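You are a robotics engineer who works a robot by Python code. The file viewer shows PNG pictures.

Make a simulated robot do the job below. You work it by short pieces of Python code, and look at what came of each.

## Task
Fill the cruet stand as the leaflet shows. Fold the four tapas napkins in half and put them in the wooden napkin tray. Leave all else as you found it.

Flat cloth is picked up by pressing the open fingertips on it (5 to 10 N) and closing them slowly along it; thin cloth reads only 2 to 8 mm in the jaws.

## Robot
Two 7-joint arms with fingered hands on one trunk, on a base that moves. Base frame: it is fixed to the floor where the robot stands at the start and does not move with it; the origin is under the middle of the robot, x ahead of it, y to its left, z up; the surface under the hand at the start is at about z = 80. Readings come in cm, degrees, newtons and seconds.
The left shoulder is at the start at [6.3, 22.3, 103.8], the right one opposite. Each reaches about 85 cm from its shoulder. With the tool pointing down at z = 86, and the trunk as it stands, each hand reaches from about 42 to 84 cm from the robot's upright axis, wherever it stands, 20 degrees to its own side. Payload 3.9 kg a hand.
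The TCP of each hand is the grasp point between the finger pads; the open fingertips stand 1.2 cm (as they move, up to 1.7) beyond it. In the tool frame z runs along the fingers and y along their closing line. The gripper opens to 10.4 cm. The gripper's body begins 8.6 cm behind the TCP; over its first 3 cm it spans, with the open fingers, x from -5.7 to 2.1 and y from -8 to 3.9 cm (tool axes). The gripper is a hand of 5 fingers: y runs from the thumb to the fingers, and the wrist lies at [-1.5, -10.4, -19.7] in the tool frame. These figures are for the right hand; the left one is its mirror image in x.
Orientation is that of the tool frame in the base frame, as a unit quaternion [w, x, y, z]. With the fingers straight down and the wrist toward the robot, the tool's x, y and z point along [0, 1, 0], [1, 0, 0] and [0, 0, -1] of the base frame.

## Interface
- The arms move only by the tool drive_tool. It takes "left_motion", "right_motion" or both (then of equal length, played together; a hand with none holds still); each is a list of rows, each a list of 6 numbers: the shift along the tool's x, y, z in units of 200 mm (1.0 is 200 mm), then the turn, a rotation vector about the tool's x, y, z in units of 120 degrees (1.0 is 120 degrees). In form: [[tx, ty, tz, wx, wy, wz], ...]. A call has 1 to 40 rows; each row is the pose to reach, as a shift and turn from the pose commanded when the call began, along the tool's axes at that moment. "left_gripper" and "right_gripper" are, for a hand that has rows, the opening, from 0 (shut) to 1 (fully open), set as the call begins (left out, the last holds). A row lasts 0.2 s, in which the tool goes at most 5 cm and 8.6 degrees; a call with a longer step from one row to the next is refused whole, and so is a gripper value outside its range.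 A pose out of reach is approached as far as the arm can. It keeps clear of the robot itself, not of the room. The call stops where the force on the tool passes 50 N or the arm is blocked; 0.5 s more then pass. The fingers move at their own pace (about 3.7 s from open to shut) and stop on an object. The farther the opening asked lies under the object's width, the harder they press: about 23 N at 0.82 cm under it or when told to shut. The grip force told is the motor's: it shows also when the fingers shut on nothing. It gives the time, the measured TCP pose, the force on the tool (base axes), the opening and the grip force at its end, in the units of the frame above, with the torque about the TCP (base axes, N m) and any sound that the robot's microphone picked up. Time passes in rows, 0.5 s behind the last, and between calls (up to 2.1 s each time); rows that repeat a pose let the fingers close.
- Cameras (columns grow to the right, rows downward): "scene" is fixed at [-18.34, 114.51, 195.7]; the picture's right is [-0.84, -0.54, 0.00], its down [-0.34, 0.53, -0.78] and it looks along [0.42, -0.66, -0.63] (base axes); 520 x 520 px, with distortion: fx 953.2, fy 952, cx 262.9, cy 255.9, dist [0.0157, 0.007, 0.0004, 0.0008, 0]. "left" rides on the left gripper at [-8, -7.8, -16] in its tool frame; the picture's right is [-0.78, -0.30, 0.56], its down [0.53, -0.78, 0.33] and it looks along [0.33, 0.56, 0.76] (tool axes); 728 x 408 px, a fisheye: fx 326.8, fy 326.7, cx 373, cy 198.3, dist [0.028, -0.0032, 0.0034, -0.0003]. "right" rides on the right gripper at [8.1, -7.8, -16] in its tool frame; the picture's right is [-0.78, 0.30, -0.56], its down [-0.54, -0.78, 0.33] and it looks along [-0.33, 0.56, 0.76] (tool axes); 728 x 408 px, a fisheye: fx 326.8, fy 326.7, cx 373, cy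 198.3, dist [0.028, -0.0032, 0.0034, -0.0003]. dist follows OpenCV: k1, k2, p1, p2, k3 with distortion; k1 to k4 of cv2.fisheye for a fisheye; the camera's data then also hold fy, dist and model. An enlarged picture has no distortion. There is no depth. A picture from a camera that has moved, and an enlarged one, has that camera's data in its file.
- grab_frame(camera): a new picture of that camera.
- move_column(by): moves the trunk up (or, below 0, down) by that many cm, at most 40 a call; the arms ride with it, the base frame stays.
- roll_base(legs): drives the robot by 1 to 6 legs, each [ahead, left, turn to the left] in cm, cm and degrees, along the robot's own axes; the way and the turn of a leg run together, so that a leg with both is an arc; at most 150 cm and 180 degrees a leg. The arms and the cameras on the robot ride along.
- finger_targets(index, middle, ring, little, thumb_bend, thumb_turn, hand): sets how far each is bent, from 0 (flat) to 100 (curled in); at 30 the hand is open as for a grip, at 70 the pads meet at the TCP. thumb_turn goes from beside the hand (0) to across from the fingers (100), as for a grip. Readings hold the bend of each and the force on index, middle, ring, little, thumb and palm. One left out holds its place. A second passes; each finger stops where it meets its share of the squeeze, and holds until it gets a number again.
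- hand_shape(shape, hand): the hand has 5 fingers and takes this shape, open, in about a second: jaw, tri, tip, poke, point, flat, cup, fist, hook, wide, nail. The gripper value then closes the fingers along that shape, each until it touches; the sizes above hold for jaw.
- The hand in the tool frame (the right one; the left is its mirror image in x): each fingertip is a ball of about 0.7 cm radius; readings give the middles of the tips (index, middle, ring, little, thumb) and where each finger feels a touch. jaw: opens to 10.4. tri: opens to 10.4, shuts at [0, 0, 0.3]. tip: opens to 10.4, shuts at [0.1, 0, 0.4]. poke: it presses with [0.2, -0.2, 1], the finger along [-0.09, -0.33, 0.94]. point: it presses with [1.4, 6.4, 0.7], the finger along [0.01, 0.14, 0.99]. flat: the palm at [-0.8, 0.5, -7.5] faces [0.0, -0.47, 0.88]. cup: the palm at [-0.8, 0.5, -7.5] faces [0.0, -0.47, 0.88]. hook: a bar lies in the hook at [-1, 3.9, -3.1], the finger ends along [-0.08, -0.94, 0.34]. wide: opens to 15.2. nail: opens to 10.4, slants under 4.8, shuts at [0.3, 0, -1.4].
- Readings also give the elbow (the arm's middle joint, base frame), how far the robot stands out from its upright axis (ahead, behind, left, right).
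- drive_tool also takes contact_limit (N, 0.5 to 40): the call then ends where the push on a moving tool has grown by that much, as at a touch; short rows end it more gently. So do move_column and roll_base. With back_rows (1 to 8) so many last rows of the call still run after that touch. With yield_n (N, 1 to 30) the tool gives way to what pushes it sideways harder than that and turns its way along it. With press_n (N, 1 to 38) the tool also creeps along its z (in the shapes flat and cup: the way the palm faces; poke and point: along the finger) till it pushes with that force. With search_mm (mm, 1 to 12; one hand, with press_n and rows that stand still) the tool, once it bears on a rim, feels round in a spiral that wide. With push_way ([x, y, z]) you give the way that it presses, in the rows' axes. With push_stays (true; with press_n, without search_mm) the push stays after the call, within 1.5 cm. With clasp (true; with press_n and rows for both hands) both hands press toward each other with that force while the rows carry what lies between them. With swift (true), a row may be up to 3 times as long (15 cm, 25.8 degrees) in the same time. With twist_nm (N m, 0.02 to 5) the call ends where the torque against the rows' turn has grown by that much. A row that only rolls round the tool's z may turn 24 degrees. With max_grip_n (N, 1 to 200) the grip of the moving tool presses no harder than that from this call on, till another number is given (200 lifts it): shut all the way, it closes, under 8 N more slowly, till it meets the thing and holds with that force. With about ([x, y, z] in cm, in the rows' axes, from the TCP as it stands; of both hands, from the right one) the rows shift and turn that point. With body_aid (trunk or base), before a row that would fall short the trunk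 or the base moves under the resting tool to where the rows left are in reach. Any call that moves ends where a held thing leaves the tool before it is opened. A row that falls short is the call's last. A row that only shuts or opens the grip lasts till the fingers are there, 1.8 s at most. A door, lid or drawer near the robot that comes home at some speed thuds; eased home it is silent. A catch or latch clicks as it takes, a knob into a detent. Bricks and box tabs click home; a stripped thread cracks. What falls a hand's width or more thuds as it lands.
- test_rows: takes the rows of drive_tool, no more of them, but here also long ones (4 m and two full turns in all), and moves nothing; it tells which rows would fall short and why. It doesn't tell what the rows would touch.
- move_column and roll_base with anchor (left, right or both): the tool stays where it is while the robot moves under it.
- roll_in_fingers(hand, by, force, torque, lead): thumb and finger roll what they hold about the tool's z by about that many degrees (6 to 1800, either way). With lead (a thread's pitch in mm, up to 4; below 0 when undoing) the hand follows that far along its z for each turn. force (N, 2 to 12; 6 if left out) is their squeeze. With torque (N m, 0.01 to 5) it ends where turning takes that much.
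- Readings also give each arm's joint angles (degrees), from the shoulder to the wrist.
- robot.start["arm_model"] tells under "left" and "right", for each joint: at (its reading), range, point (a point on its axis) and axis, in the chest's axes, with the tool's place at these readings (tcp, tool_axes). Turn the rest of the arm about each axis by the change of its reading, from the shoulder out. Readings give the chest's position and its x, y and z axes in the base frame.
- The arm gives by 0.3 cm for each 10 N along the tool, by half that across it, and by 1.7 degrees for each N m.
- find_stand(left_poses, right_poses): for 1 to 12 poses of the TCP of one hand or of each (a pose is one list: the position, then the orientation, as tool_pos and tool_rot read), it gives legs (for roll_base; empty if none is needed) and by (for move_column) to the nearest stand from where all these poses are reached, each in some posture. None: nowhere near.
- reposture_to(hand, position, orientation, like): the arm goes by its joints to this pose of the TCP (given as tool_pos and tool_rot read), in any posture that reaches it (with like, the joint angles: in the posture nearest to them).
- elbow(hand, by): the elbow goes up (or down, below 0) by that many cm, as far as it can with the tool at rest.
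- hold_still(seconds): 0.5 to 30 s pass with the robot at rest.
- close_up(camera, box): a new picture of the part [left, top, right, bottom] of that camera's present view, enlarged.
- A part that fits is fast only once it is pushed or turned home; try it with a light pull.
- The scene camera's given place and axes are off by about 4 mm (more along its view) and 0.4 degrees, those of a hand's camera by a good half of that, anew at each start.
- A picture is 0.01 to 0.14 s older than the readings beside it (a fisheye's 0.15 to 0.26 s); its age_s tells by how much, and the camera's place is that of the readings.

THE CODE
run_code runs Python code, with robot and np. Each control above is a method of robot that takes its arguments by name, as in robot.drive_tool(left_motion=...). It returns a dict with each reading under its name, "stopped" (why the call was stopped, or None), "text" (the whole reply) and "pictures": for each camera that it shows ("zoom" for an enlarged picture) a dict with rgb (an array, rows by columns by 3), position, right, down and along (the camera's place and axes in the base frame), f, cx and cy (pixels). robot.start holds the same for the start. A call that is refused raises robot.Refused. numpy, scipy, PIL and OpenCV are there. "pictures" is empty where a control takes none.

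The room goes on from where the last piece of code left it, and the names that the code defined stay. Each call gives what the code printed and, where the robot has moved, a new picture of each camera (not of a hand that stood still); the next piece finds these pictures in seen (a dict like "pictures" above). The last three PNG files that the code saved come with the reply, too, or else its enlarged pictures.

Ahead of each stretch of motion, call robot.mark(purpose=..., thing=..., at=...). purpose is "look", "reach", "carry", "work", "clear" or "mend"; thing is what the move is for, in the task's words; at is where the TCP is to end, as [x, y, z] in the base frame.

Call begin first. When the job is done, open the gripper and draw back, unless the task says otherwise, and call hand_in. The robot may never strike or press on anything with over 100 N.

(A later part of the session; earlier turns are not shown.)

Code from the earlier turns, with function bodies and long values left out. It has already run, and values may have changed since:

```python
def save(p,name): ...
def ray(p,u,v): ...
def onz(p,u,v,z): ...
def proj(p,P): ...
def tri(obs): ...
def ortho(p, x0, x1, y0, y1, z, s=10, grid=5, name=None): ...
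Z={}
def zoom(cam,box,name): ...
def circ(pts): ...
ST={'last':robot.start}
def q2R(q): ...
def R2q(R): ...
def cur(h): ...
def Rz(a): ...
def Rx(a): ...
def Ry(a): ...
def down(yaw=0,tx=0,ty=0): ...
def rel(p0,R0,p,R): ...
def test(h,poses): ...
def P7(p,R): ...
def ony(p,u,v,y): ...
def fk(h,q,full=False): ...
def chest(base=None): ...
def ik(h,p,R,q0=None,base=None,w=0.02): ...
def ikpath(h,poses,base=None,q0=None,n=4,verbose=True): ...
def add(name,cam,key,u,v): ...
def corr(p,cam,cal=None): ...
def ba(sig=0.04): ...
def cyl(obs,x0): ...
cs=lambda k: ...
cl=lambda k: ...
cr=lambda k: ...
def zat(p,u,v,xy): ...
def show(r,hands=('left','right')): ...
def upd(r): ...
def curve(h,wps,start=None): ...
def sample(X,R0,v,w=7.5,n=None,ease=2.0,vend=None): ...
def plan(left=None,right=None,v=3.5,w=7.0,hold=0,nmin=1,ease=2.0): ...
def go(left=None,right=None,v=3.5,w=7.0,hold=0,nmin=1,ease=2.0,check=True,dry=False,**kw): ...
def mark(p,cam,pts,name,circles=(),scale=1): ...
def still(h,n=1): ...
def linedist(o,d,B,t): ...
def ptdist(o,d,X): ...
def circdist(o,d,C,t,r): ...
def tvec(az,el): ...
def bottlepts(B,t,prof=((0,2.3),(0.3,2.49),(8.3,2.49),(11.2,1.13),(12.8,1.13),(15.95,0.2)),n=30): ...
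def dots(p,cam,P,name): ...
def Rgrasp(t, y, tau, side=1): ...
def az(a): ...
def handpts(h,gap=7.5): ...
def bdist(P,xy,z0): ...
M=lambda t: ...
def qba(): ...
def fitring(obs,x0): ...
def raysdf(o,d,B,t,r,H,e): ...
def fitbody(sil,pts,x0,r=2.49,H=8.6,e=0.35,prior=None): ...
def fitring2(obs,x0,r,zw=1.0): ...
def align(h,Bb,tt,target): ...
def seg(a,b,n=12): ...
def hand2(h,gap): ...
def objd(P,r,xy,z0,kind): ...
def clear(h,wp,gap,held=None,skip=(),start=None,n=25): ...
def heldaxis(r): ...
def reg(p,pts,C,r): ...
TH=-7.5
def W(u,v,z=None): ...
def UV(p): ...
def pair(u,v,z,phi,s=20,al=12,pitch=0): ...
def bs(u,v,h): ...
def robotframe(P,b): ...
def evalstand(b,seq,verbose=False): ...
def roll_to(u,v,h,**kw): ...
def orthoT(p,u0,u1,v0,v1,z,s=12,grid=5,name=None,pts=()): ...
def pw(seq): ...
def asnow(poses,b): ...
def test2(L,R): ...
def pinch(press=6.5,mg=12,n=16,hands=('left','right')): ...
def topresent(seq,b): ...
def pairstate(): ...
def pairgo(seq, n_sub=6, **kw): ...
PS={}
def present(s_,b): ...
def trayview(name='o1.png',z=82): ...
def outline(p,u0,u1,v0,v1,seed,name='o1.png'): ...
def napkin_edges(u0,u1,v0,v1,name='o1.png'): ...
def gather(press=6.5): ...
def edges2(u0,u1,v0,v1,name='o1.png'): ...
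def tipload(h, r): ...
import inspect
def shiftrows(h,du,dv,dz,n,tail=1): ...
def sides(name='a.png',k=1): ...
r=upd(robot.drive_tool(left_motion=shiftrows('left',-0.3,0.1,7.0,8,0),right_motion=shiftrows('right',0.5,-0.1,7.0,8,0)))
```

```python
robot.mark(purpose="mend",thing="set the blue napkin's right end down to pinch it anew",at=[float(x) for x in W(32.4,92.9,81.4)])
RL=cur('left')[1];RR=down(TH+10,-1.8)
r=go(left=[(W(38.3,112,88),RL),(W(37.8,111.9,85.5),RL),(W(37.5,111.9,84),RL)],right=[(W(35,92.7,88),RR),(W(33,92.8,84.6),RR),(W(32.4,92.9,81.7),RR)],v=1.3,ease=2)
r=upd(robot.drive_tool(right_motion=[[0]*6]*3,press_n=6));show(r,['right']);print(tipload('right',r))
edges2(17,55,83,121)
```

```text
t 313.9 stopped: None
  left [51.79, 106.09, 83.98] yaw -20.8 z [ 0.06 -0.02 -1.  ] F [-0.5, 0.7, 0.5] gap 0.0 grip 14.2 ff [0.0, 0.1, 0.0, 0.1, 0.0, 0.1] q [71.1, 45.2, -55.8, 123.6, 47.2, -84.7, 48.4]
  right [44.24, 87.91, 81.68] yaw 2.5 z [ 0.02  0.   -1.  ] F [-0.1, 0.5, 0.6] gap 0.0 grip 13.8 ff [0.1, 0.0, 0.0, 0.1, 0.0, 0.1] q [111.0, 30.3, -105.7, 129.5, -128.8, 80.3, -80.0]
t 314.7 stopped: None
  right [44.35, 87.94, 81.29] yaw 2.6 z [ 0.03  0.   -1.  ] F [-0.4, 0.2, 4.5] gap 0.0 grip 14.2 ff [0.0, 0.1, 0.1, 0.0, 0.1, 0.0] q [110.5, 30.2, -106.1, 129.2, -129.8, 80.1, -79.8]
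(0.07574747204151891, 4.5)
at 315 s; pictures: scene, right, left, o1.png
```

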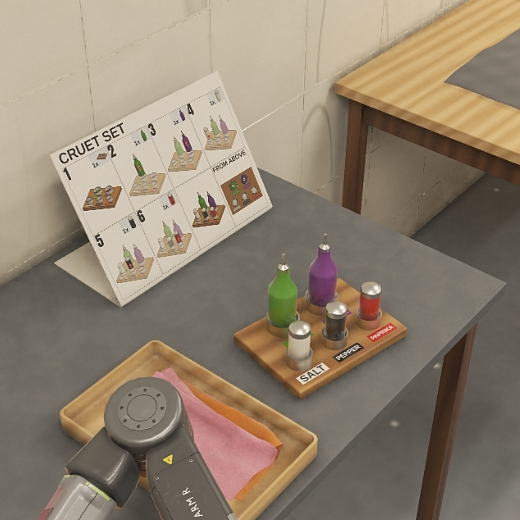

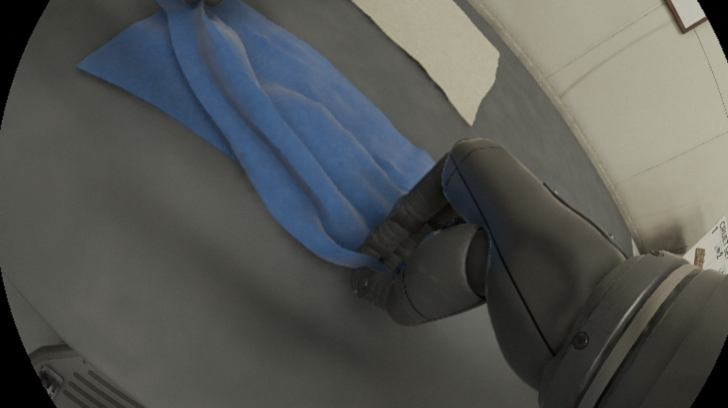

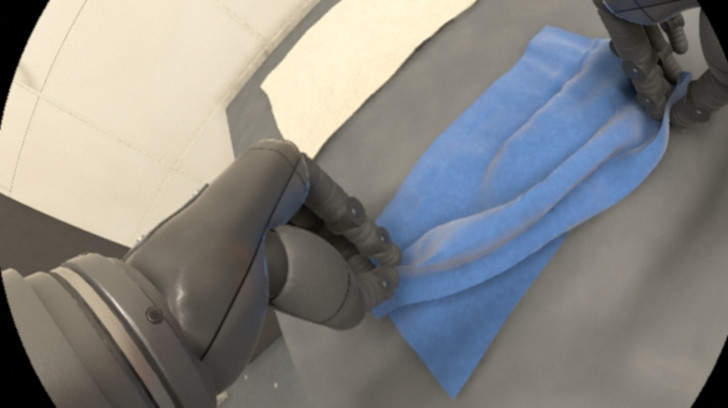

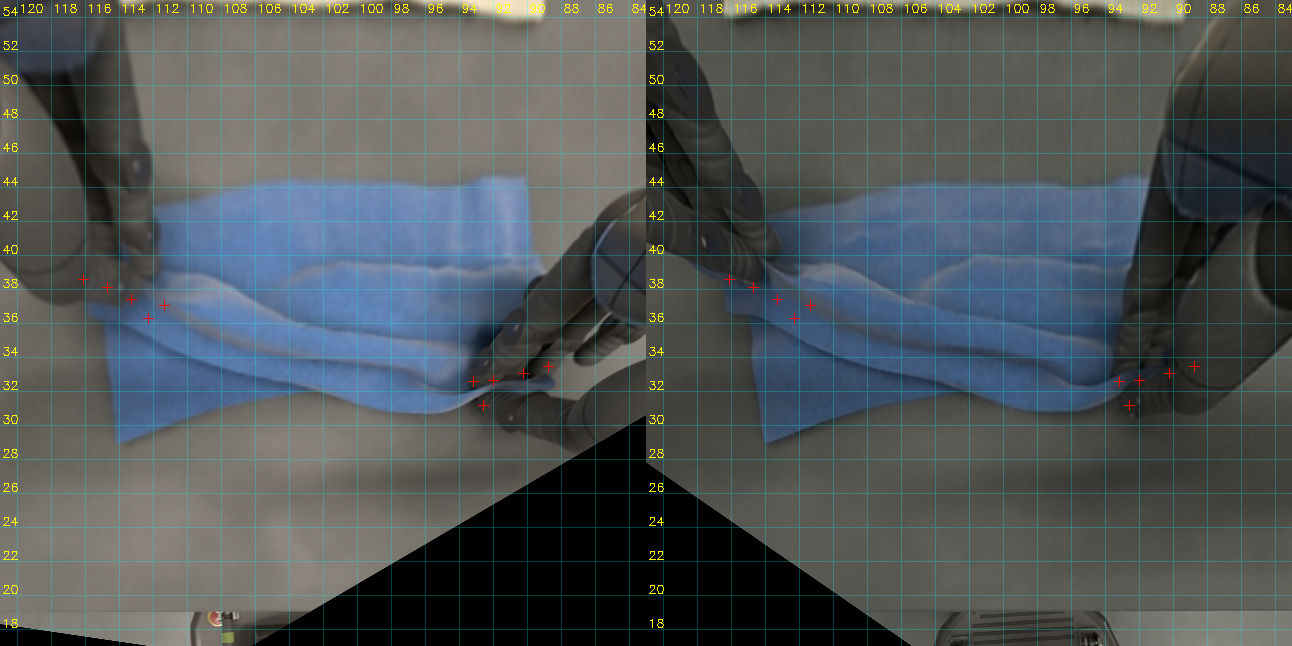

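```python
A=corr(Z['a'],'right');B=corr(Z['b'],'left')
for pb_ in [(403,555),(399,578),(375,620),(351,655),(400,530)]:
    X,e=tri([(A,528,537),(B,*pb_)]);print(pb_,UV(X),round(X[2],1),np.round(e,2))
for pa_ in [(600,470),(410,502),(345,472),(180,452)]:
  for pb_ in [(403,555),(399,578),(375,620),(351,655),(407,518),(348,690)]:
    X,e=tri([(A,*pa_),(B,*pb_)])
    if e[0]<0.12: print(pa_,pb_,UV(X),round(X[2],1),np.round(e,2))
pa=zoom('left',[520,0,728,260],'c');pb=zoom('right',[60,0,300,200],'d')
```

```text
(403, 555) [35.89 89.41] 84.6 [0.31 0.31]
(399, 578) [36.71 88.01] 81.3 [0.09 0.09]
(375, 620) [39.4  84.29] 72.0 [0.9 0.9]
(351, 655) [40.95 82.88] 65.9 [2.11 2.11]
(400, 530) [35.2  90.81] 87.7 [0.75 0.75]
(410, 502) (375, 620) [35.2  91.67] 82.7 [0.1 0.1]
(345, 472) (351, 655) [35.15 93.03] 81.1 [0. 0.]
at 315 s; pictures: c.png, d.png
```

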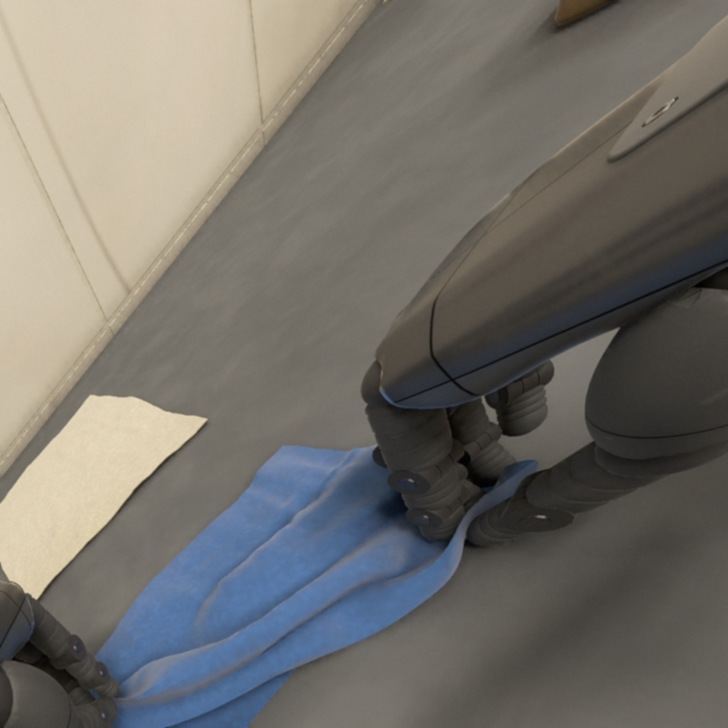

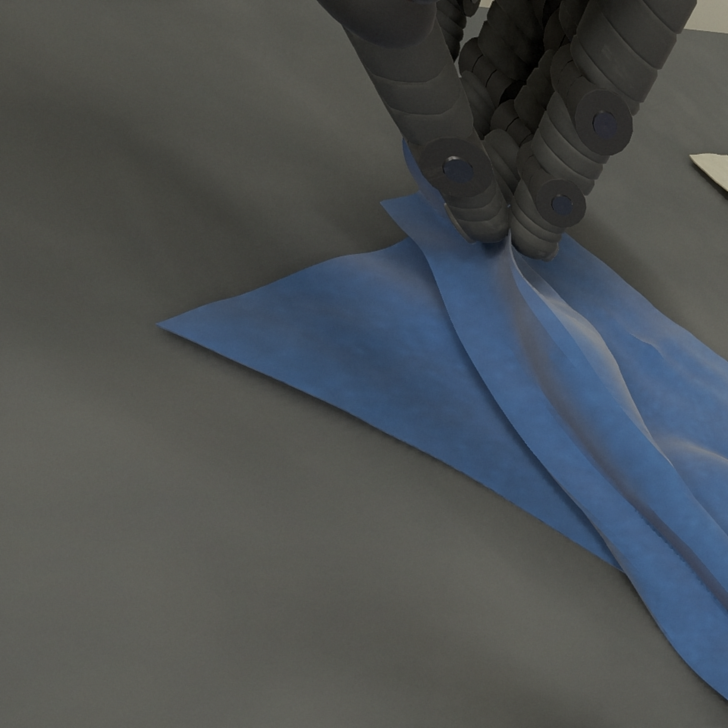

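```python
print(ST['last']['trunk travel left (down, up)'],ST['last']['chest position'],ST['last']['left_elbow'],ST['last']['right_elbow'])
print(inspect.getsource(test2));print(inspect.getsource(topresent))
TB=(-3,79,-50)
for seq in ([(43,102,90,0,20),(40,102,100,0,20),(40,102,110,0,20)]+topresent([(38.5,50,111,-90,20),(38.5,35,110,-90,20),(38.5,42,103,-90,20),(38.5,50,96,-90,20),(38.5,43,90,-90,20),(38.5,36,84,-90,20)],TB),):
    print(np.round(seq,1));L,R=pw(seq);print(test2(L,R))
```

```text
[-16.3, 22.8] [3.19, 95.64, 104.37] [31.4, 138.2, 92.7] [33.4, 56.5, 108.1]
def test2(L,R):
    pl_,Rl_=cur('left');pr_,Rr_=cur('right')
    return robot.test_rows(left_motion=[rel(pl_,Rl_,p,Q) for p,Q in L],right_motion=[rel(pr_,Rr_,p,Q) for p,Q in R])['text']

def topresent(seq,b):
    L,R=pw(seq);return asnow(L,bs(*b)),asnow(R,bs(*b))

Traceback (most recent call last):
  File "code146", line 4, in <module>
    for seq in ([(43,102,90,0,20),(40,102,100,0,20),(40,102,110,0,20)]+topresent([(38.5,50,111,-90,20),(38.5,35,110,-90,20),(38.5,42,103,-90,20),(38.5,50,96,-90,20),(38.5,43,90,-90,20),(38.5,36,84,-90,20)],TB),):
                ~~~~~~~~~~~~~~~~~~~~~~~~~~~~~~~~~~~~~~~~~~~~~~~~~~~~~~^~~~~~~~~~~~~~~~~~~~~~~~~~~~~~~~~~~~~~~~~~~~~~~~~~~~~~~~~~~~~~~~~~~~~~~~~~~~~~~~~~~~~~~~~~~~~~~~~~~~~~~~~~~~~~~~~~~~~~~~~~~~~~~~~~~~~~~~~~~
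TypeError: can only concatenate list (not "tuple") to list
at 315 s; pictures: none, as the robot has not moved
```

```python
def ptest(seq_here,seq_tray,al=12):
    seq=list(seq_here)+[present(s_,TB) for s_ in seq_tray];L,R=pw(seq);return test2(L,R)
print(ptest([(43,102,90,0,20),(40,102,100,0,20),(40,102,110,0,20)],[(38.5,50,111,-90,20),(38.5,35,110,-90,20),(38.5,42,103,-90,20),(38.5,50,96,-90,20),(38.5,43,90,-90,20),(38.5,36,84,-90,20)]))
print(robot.start['arm_model']['left'][0] if isinstance(robot.start['arm_model']['left'],list) else robot.start['arm_model']['left'].keys())
for h in('left','right'):
    m=robot.start['arm_model'][h];print([j['range'] for j in (m['joints'] if 'joints' in m else m)])
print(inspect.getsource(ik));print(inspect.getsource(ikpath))
```

```text
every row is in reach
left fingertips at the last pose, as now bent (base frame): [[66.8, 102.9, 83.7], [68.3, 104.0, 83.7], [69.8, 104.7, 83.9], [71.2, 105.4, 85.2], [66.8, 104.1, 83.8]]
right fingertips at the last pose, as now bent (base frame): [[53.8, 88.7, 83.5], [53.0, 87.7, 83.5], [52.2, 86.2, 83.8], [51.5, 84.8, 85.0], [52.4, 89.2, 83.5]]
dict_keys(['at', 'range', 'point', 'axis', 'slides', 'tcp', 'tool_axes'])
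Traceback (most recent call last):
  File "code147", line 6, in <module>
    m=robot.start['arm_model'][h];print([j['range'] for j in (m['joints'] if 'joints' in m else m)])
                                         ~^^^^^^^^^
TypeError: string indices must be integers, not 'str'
at 315 s; pictures: scene
```

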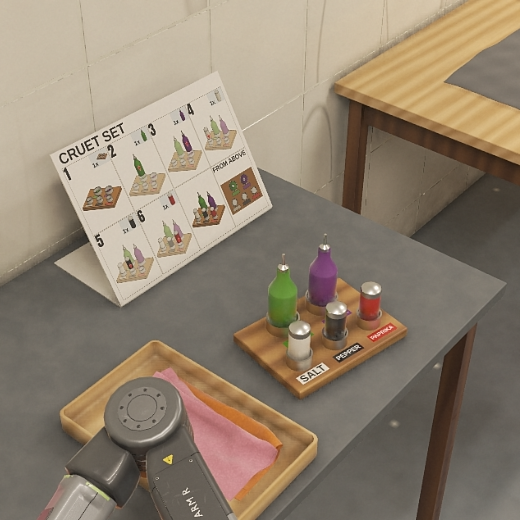

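```python
robot.mark(purpose="mend",thing="lay the blue napkin down with its far edge free",at=[float(x) for x in W(33,111.9,82)])
r=go(left=[(W(35,111.9,83.2),RL),(W(32.6,111.9,82.0),RL)],v=1.3,ease=1.5)
r=upd(robot.drive_tool(left_motion=[[0]*6],right_motion=[[0,0,-0.3/20,0,0,0]],left_gripper=0.2,right_gripper=0.2));show(r)
robot.mark(purpose="reach",thing="blue napkin's far edge",at=[float(x) for x in W(42.5,102.3,86)])
PS['tail']=[12,0]
r=pairgo([(33.5,102.4,86,0,19.2),(38,102.4,88,0,19.6),(42,102.4,87,0,20)],v=2.0,ease=2,left_gripper=0.6,right_gripper=0.6)
edges2(17,55,83,121)
```

```text
t 316.2 stopped: None
  left [46.9, 106.71, 81.97] yaw -20.8 z [ 0.06 -0.02 -1.  ] F [-0.3, 0.5, 0.1] gap 0.0 grip 14.2 ff [0.0, 0.0, 0.0, 0.1, 0.0, 0.0] q [65.9, 49.1, -56.4, 133.5, 43.4, -85.9, 53.8]
t 316.9 stopped: None
  left [46.93, 106.69, 82.0] yaw -20.8 z [ 0.06 -0.02 -1.  ] F [-0.4, 0.6, 0.1] gap 1.46 grip 0.0 ff [0.0, 0.1, 0.1, 0.1, 0.1, 0.0] q [66.0, 49.1, -56.3, 133.5, 43.6, -86.0, 53.8]
  right [44.36, 87.93, 81.3] yaw 2.5 z [ 0.03  0.   -1.  ] F [-0.1, 0.3, 1.5] gap 1.46 grip 0.1 ff [0.0, 0.0, 0.1, 0.0, 0.3, 0.0] q [110.5, 30.2, -106.0, 129.2, -129.6, 80.1, -79.9]
t 319.3 stopped: None
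  left [56.34, 105.93, 86.99] yaw -19.4 z [-0. -0. -1.] F [-0.2, 0.6, 0.6] gap 6.14 grip 0.1 ff [0.1, 0.0, 0.0, 0.1, 0.0, 0.1] q [77.6, 39.4, -54.4, 110.8, 53.1, -88.0, 42.3]
  right [53.63, 86.04, 87.14] yaw 4.2 z [ 0.01  0.   -1.  ] F [-0.2, 0.5, 0.4] gap 6.32 grip 0.0 ff [0.1, 0.0, 0.0, 0.0, 0.0, 0.0] q [114.5, 32.3, -100.7, 110.9, -116.9, 71.7, -102.5]
at 319 s; pictures: scene, right, left, o1.png
```

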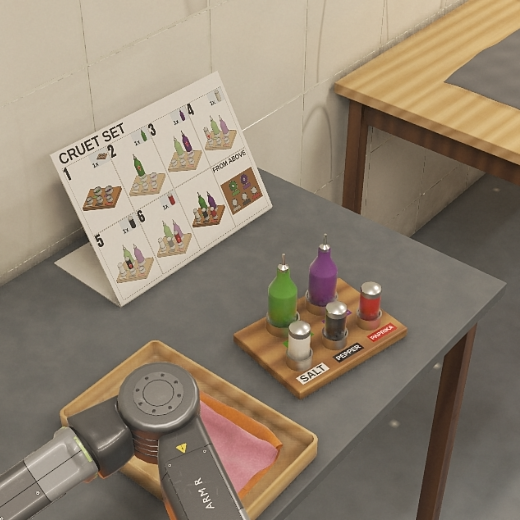

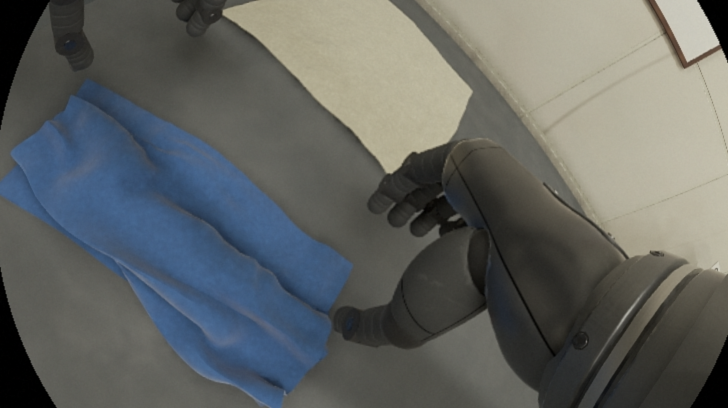

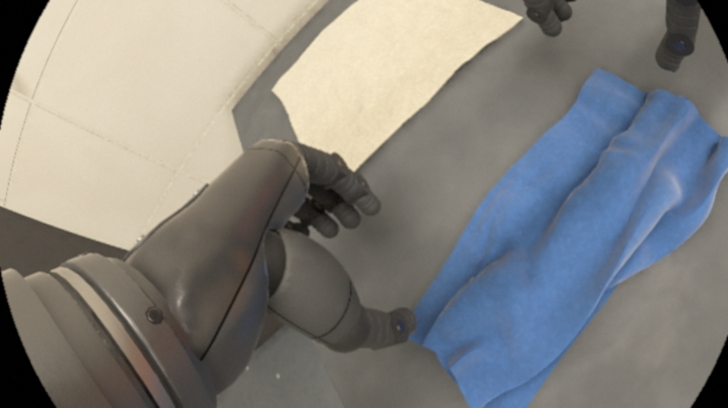

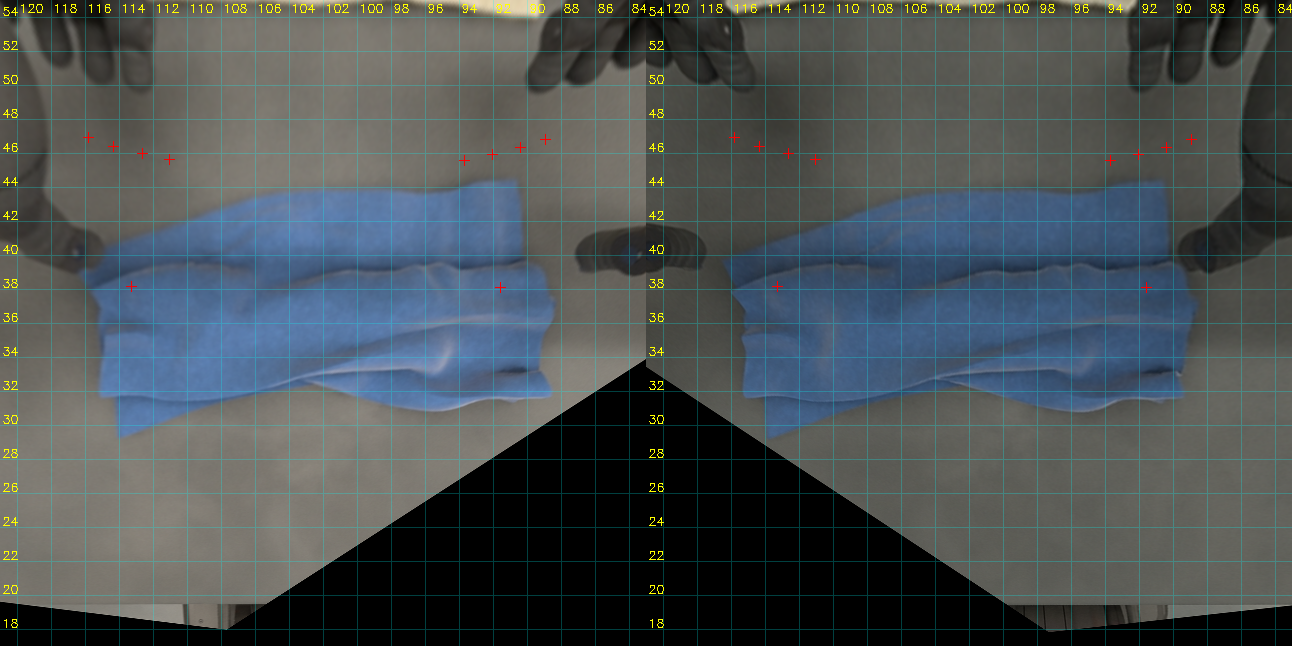

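```python
RL=down(TH-12,-4);RR=down(TH+12,-2)
robot.mark(purpose="reach",thing="blue napkin's far edge",at=[float(x) for x in W(44.3,111.2,81.5)])
r=go(left=[(W(44.3,111.2,84),RL),(W(44.3,111.2,81.65),RL)],right=[(W(44.0,94.6,85),RR),(W(44.0,94.7,83.5),RR)],v=1.8,ease=2)
robot.mark(purpose="mend",thing="draw out the blue napkin's far left corner",at=[float(x) for x in W(49.0,111.4,81.4)])
r=upd(robot.drive_tool(left_motion=[[0]*6]*2+shiftrows('left',4.7,0.3,0,7,0),press_n=5));show(r,['left']);print(tipload('left',r))
edges2(17,55,83,121)
```

```text
t 320.9 stopped: None
  left [58.41, 104.43, 81.65] yaw -19.5 z [ 0.07 -0.03 -1.  ] F [-0.3, 0.6, 0.4] gap 6.14 grip 0.1 ff [0.0, 0.1, 0.0, 0.1, 0.1, 0.0] q [71.2, 38.1, -57.4, 108.7, 43.1, -78.8, 43.0]
  right [55.97, 88.23, 83.44] yaw 4.9 z [ 0.03  0.   -1.  ] F [-0.1, 0.4, 0.5] gap 6.32 grip 0.1 ff [0.0, 0.0, 0.0, 0.1, 0.1, 0.1] q [110.8, 27.3, -103.7, 105.5, -122.5, 67.8, -100.4]
t 323.2 stopped: None
  left [63.02, 104.04, 81.48] yaw -19.5 z [ 0.06 -0.03 -1.  ] F [-2.5, 1.2, 3.5] gap 6.14 grip 0.0 ff [0.1, 0.0, 0.1, 0.1, 0.0, 0.0] q [73.6, 33.6, -57.3, 97.0, 44.4, -75.2, 36.9]
(0.06153933470881382, 3.5)
at 323 s; pictures: scene, right, left, o1.png
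```

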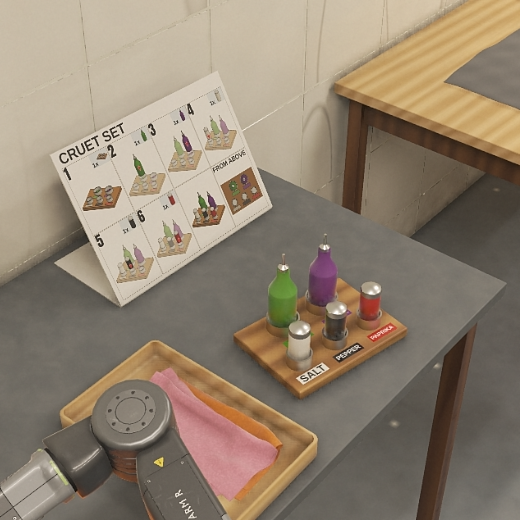

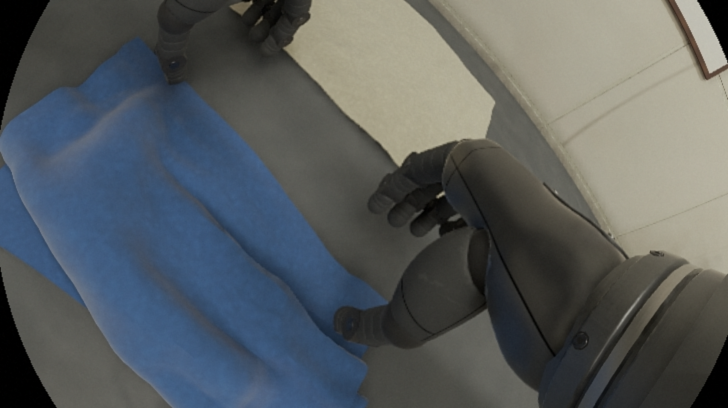

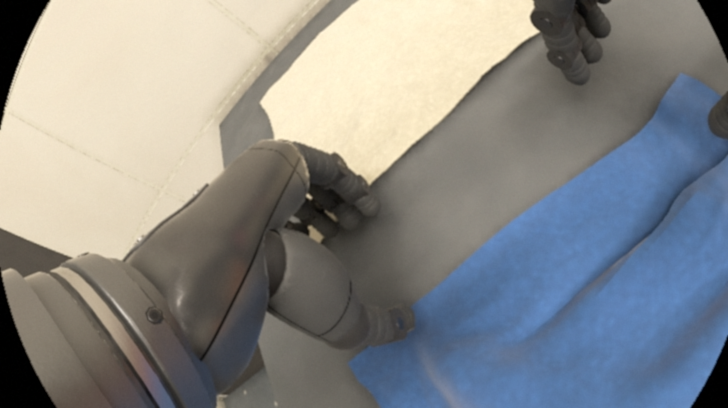

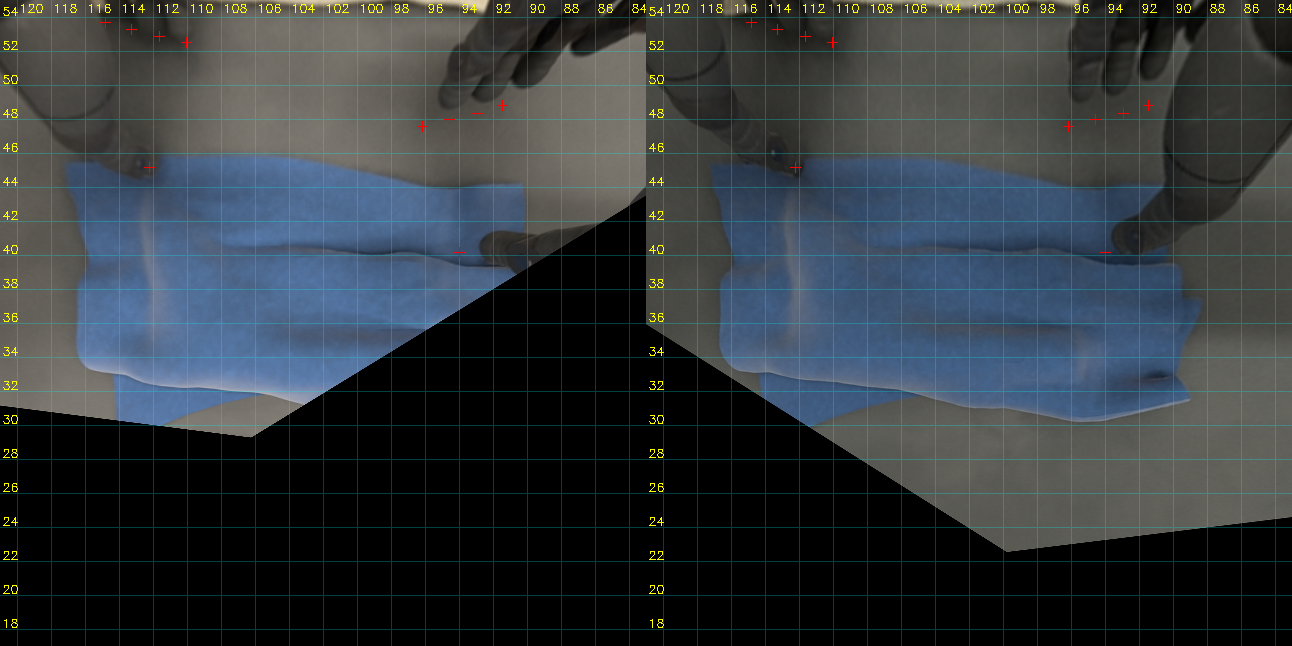

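```python
RL=down(TH-12,-2.6);RR=down(TH+12,-2.0)
robot.mark(purpose="reach",thing="blue napkin's far edge",at=[float(x) for x in W(44.5,103.4,81.4)])
r=go(left=[(W(48.6,111.6,82.6),RL),(W(45.6,112.2,82.9),RL),(W(45.1,112.3,81.65),RL)],right=[(W(44.0,94.6,82.9),RR),(W(44.0,94.55,82.3),RR),(W(43.95,94.5,81.65),RR)],v=1.3,ease=1.5)
robot.mark(purpose="work",thing="pinch the blue napkin's far edge",at=[float(x) for x in W(44.5,103.4,81.3)])
r=upd(robot.drive_tool(left_motion=[[0]*6]*3,right_motion=[[0]*6]*3,press_n=7));print([tipload(h,r) for h in('left','right')])
edges2(25,55,83,121,'o0.png')
r=upd(robot.drive_tool(left_motion=[[0]*6]*3,right_motion=[[0]*6]*3,left_gripper=0,right_gripper=0,max_grip_n=14));show(r)
sides();edges2(25,55,83,121)
```

```text
t 324.9 stopped: None
  left [59.5, 105.54, 81.52] yaw -19.5 z [ 0.05 -0.01 -1.  ] F [-0.2, 0.5, 0.6] gap 6.23 grip 0.0 ff [0.1, 0.0, 0.0, 0.0, 0.0, 0.1] q [71.3, 38.1, -56.3, 105.8, 44.7, -78.6, 39.8]
  right [55.99, 87.96, 81.61] yaw 4.5 z [ 0.04 -0.   -1.  ] F [0.1, 0.6, 0.5] gap 6.32 grip 0.1 ff [0.1, 0.1, 0.0, 0.0, 0.0, 0.0] q [108.9, 27.3, -104.9, 105.9, -126.0, 67.3, -98.2]
[(0.277257462499875, 7.9), (0.4066178065961096, 9.6)]
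t 330.0 stopped: None
  left [59.45, 105.53, 81.14] yaw -19.6 z [ 0.05 -0.01 -1.  ] F [-2.2, 0.7, 4.1] gap 0.0 grip 14.3 ff [0.1, 0.0, 0.0, 0.0, 0.0, 0.1] q [70.9, 38.0, -56.5, 105.4, 44.4, -78.1, 39.6]
  right [55.9, 87.99, 81.11] yaw 4.5 z [ 0.04  0.   -1.  ] F [-2.2, 0.7, 4.4] gap 0.09 grip 14.3 ff [0.1, 0.0, 0.0, 0.1, 0.0, 0.0] q [108.3, 27.2, -105.2, 105.7, -126.6, 66.8, -98.1]
at 330 s; pictures: scene, right, left, o0.png, a.png, o1.png
```

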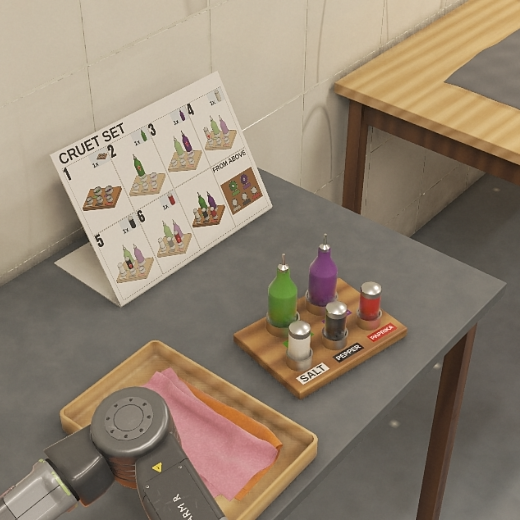

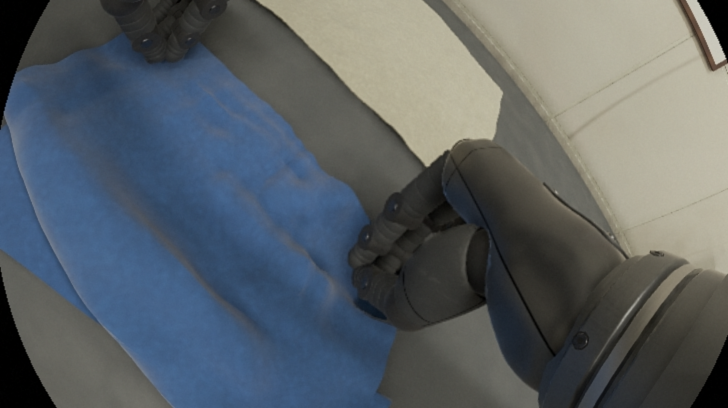

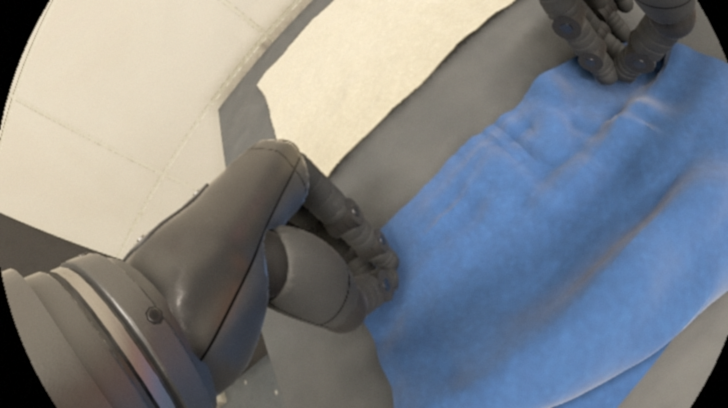

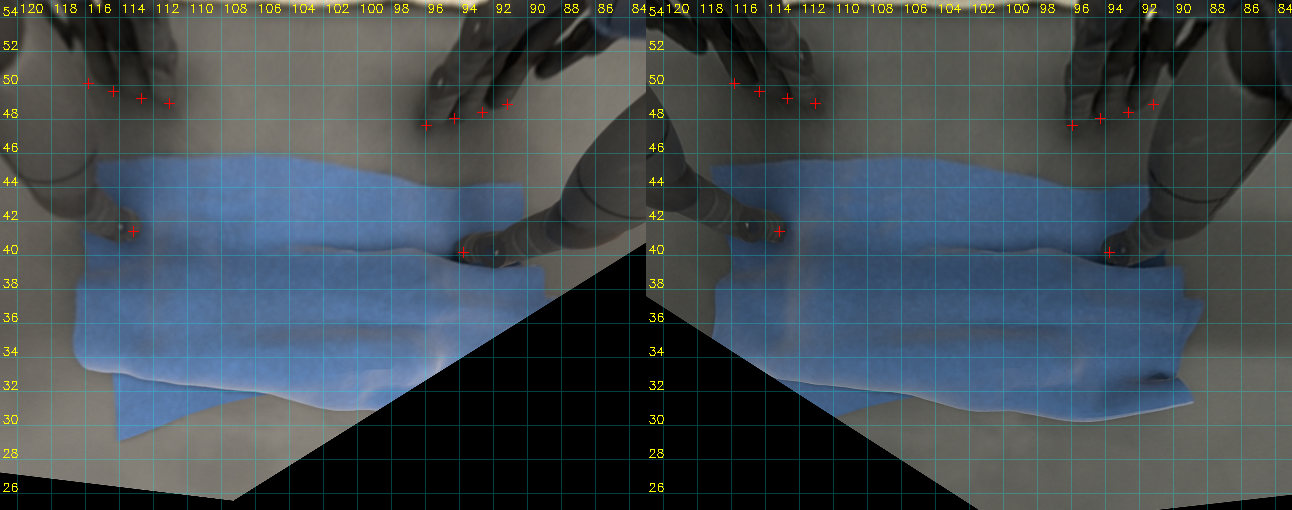

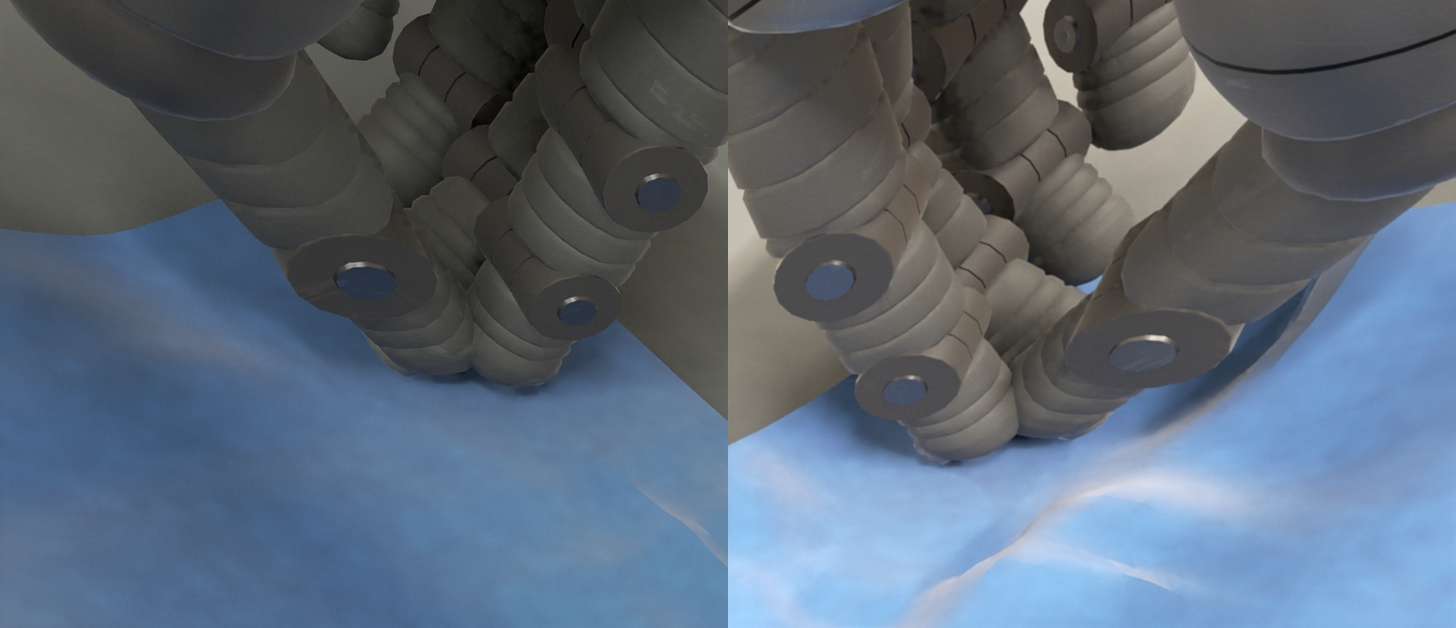

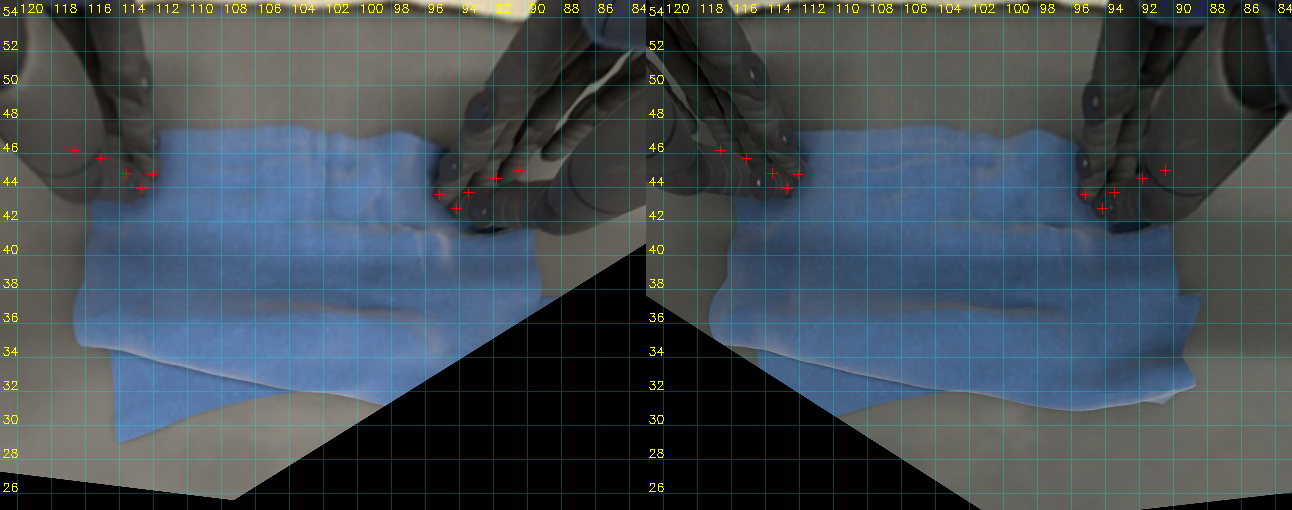

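```python
RL=down(TH-12,-0.3);RR=down(TH+12,0.0)
robot.mark(purpose="mend",thing="pinch the blue napkin's far edge anew",at=[float(x) for x in W(43.5,103.4,81.4)])
r=go(left=[(W(45.0,112.3,82.3),RL),(W(44.4,112.5,82.8),RL),(W(43.9,112.6,82.2),RL)],right=[(W(43.9,94.5,82.3),RR),(W(43.3,94.3,82.8),RR),(W(42.9,94.2,82.2),RR)],v=0.8,ease=0.5,left_gripper=0.42,right_gripper=0.42)
sides();edges2(25,55,83,121)
```

```text
t 331.5 stopped: None
  left [58.28, 105.96, 82.05] yaw -19.5 z [ 0. -0. -1.] F [0.2, 0.2, 0.7] gap 4.22 grip 0.1 ff [0.0, 0.1, 0.0, 0.0, 0.0, 0.1] q [72.0, 38.6, -55.5, 106.8, 47.7, -81.8, 39.7]
  right [54.87, 87.79, 82.01] yaw 4.5 z [ 0. -0. -1.] F [0.2, 0.5, 0.2] gap 4.22 grip 0.1 ff [0.1, 0.0, 0.0, 0.0, 0.1, 0.0] q [109.6, 28.0, -104.2, 107.0, -122.8, 68.3, -99.4]
at 332 s; pictures: scene, right, left, a.png, o1.png
```

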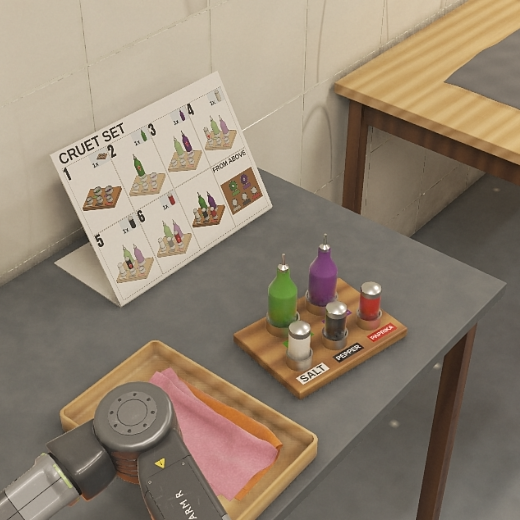

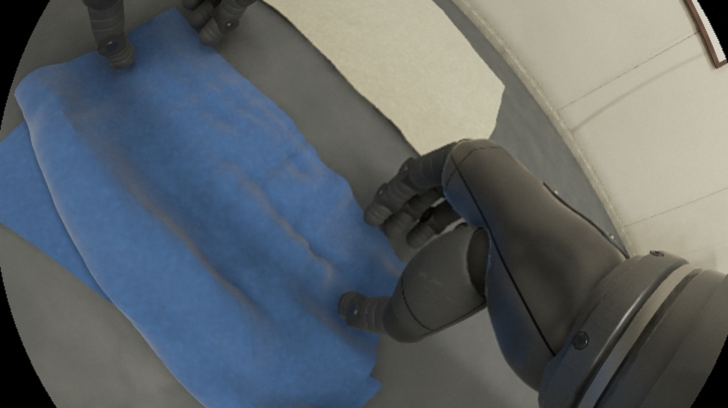

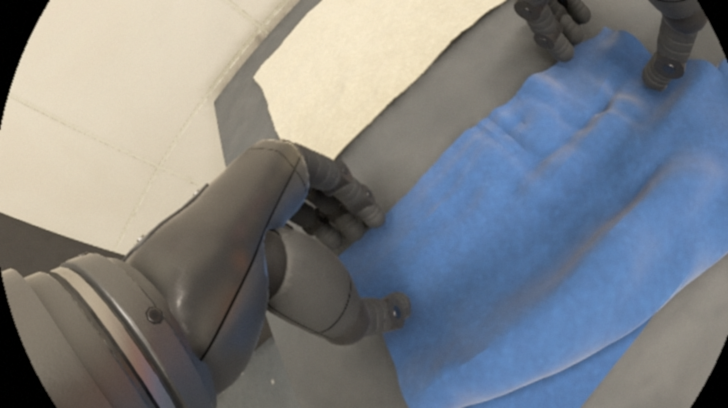

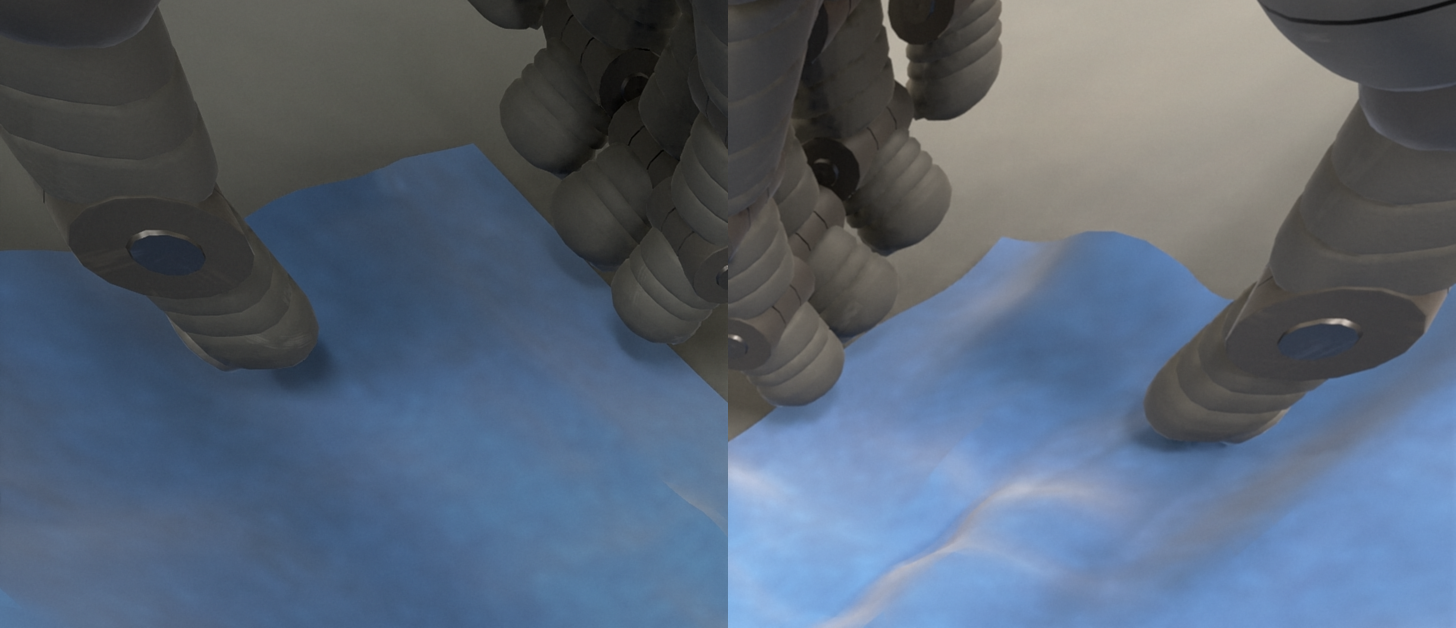

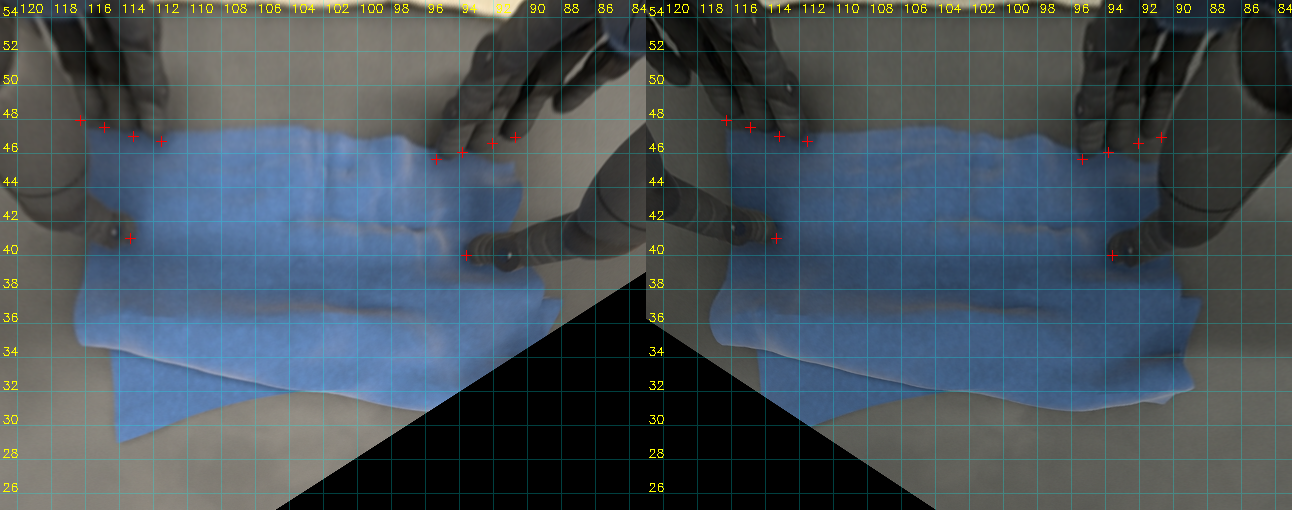

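```python
r=go(left=[(W(43.1,112.6,81.55),RL)],right=[(W(41.8,94.1,81.55),RR)],v=0.7,ease=1,nmin=3)
robot.mark(purpose="work",thing="pinch the blue napkin's far edge",at=[float(x) for x in W(42.5,103.4,81.3)])
r=upd(robot.drive_tool(left_motion=[[0]*6]*3,right_motion=[[0]*6]*3,press_n=7));show(r);print([tipload(h,r) for h in('left','right')])
edges2(25,55,83,121)
```

```text
t 332.6 stopped: None
  left [57.4, 106.0, 81.56] yaw -19.5 z [ 0.01  0.   -1.  ] F [-0.1, 0.3, 0.5] gap 4.22 grip 0.1 ff [0.0, 0.1, 0.1, 0.1, 0.1, 0.0] q [71.0, 39.3, -55.6, 108.8, 47.0, -81.9, 40.8]
  right [53.73, 87.8, 81.56] yaw 4.3 z [-0.  0. -1.] F [-0.2, 0.3, 0.3] gap 4.22 grip 0.1 ff [0.1, 0.0, 0.1, 0.0, 0.1, 0.0] q [109.2, 28.7, -104.3, 109.3, -123.6, 68.9, -97.6]
t 333.7 stopped: None
  left [57.42, 105.98, 81.23] yaw -19.4 z [ 0.01 -0.   -1.  ] F [-0.7, 1.8, 8.2] gap 4.34 grip 0.0 ff [0.0, 0.0, 0.1, 0.0, 1.7, 0.0] q [70.5, 39.2, -55.8, 108.3, 46.6, -81.3, 40.7]
  right [53.81, 87.83, 81.26] yaw 4.3 z [-0.    0.01 -1.  ] F [-0.9, -0.6, 9.9] gap 4.28 grip 0.0 ff [0.0, 0.1, 0.0, 0.0, 0.0, 0.1] q [108.6, 28.5, -104.5, 108.8, -124.3, 68.4, -97.5]
[(0.06551032898546232, 8.2), (0.10752900364308561, 9.9)]
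at 334 s; pictures: scene, right, left, o1.png
```

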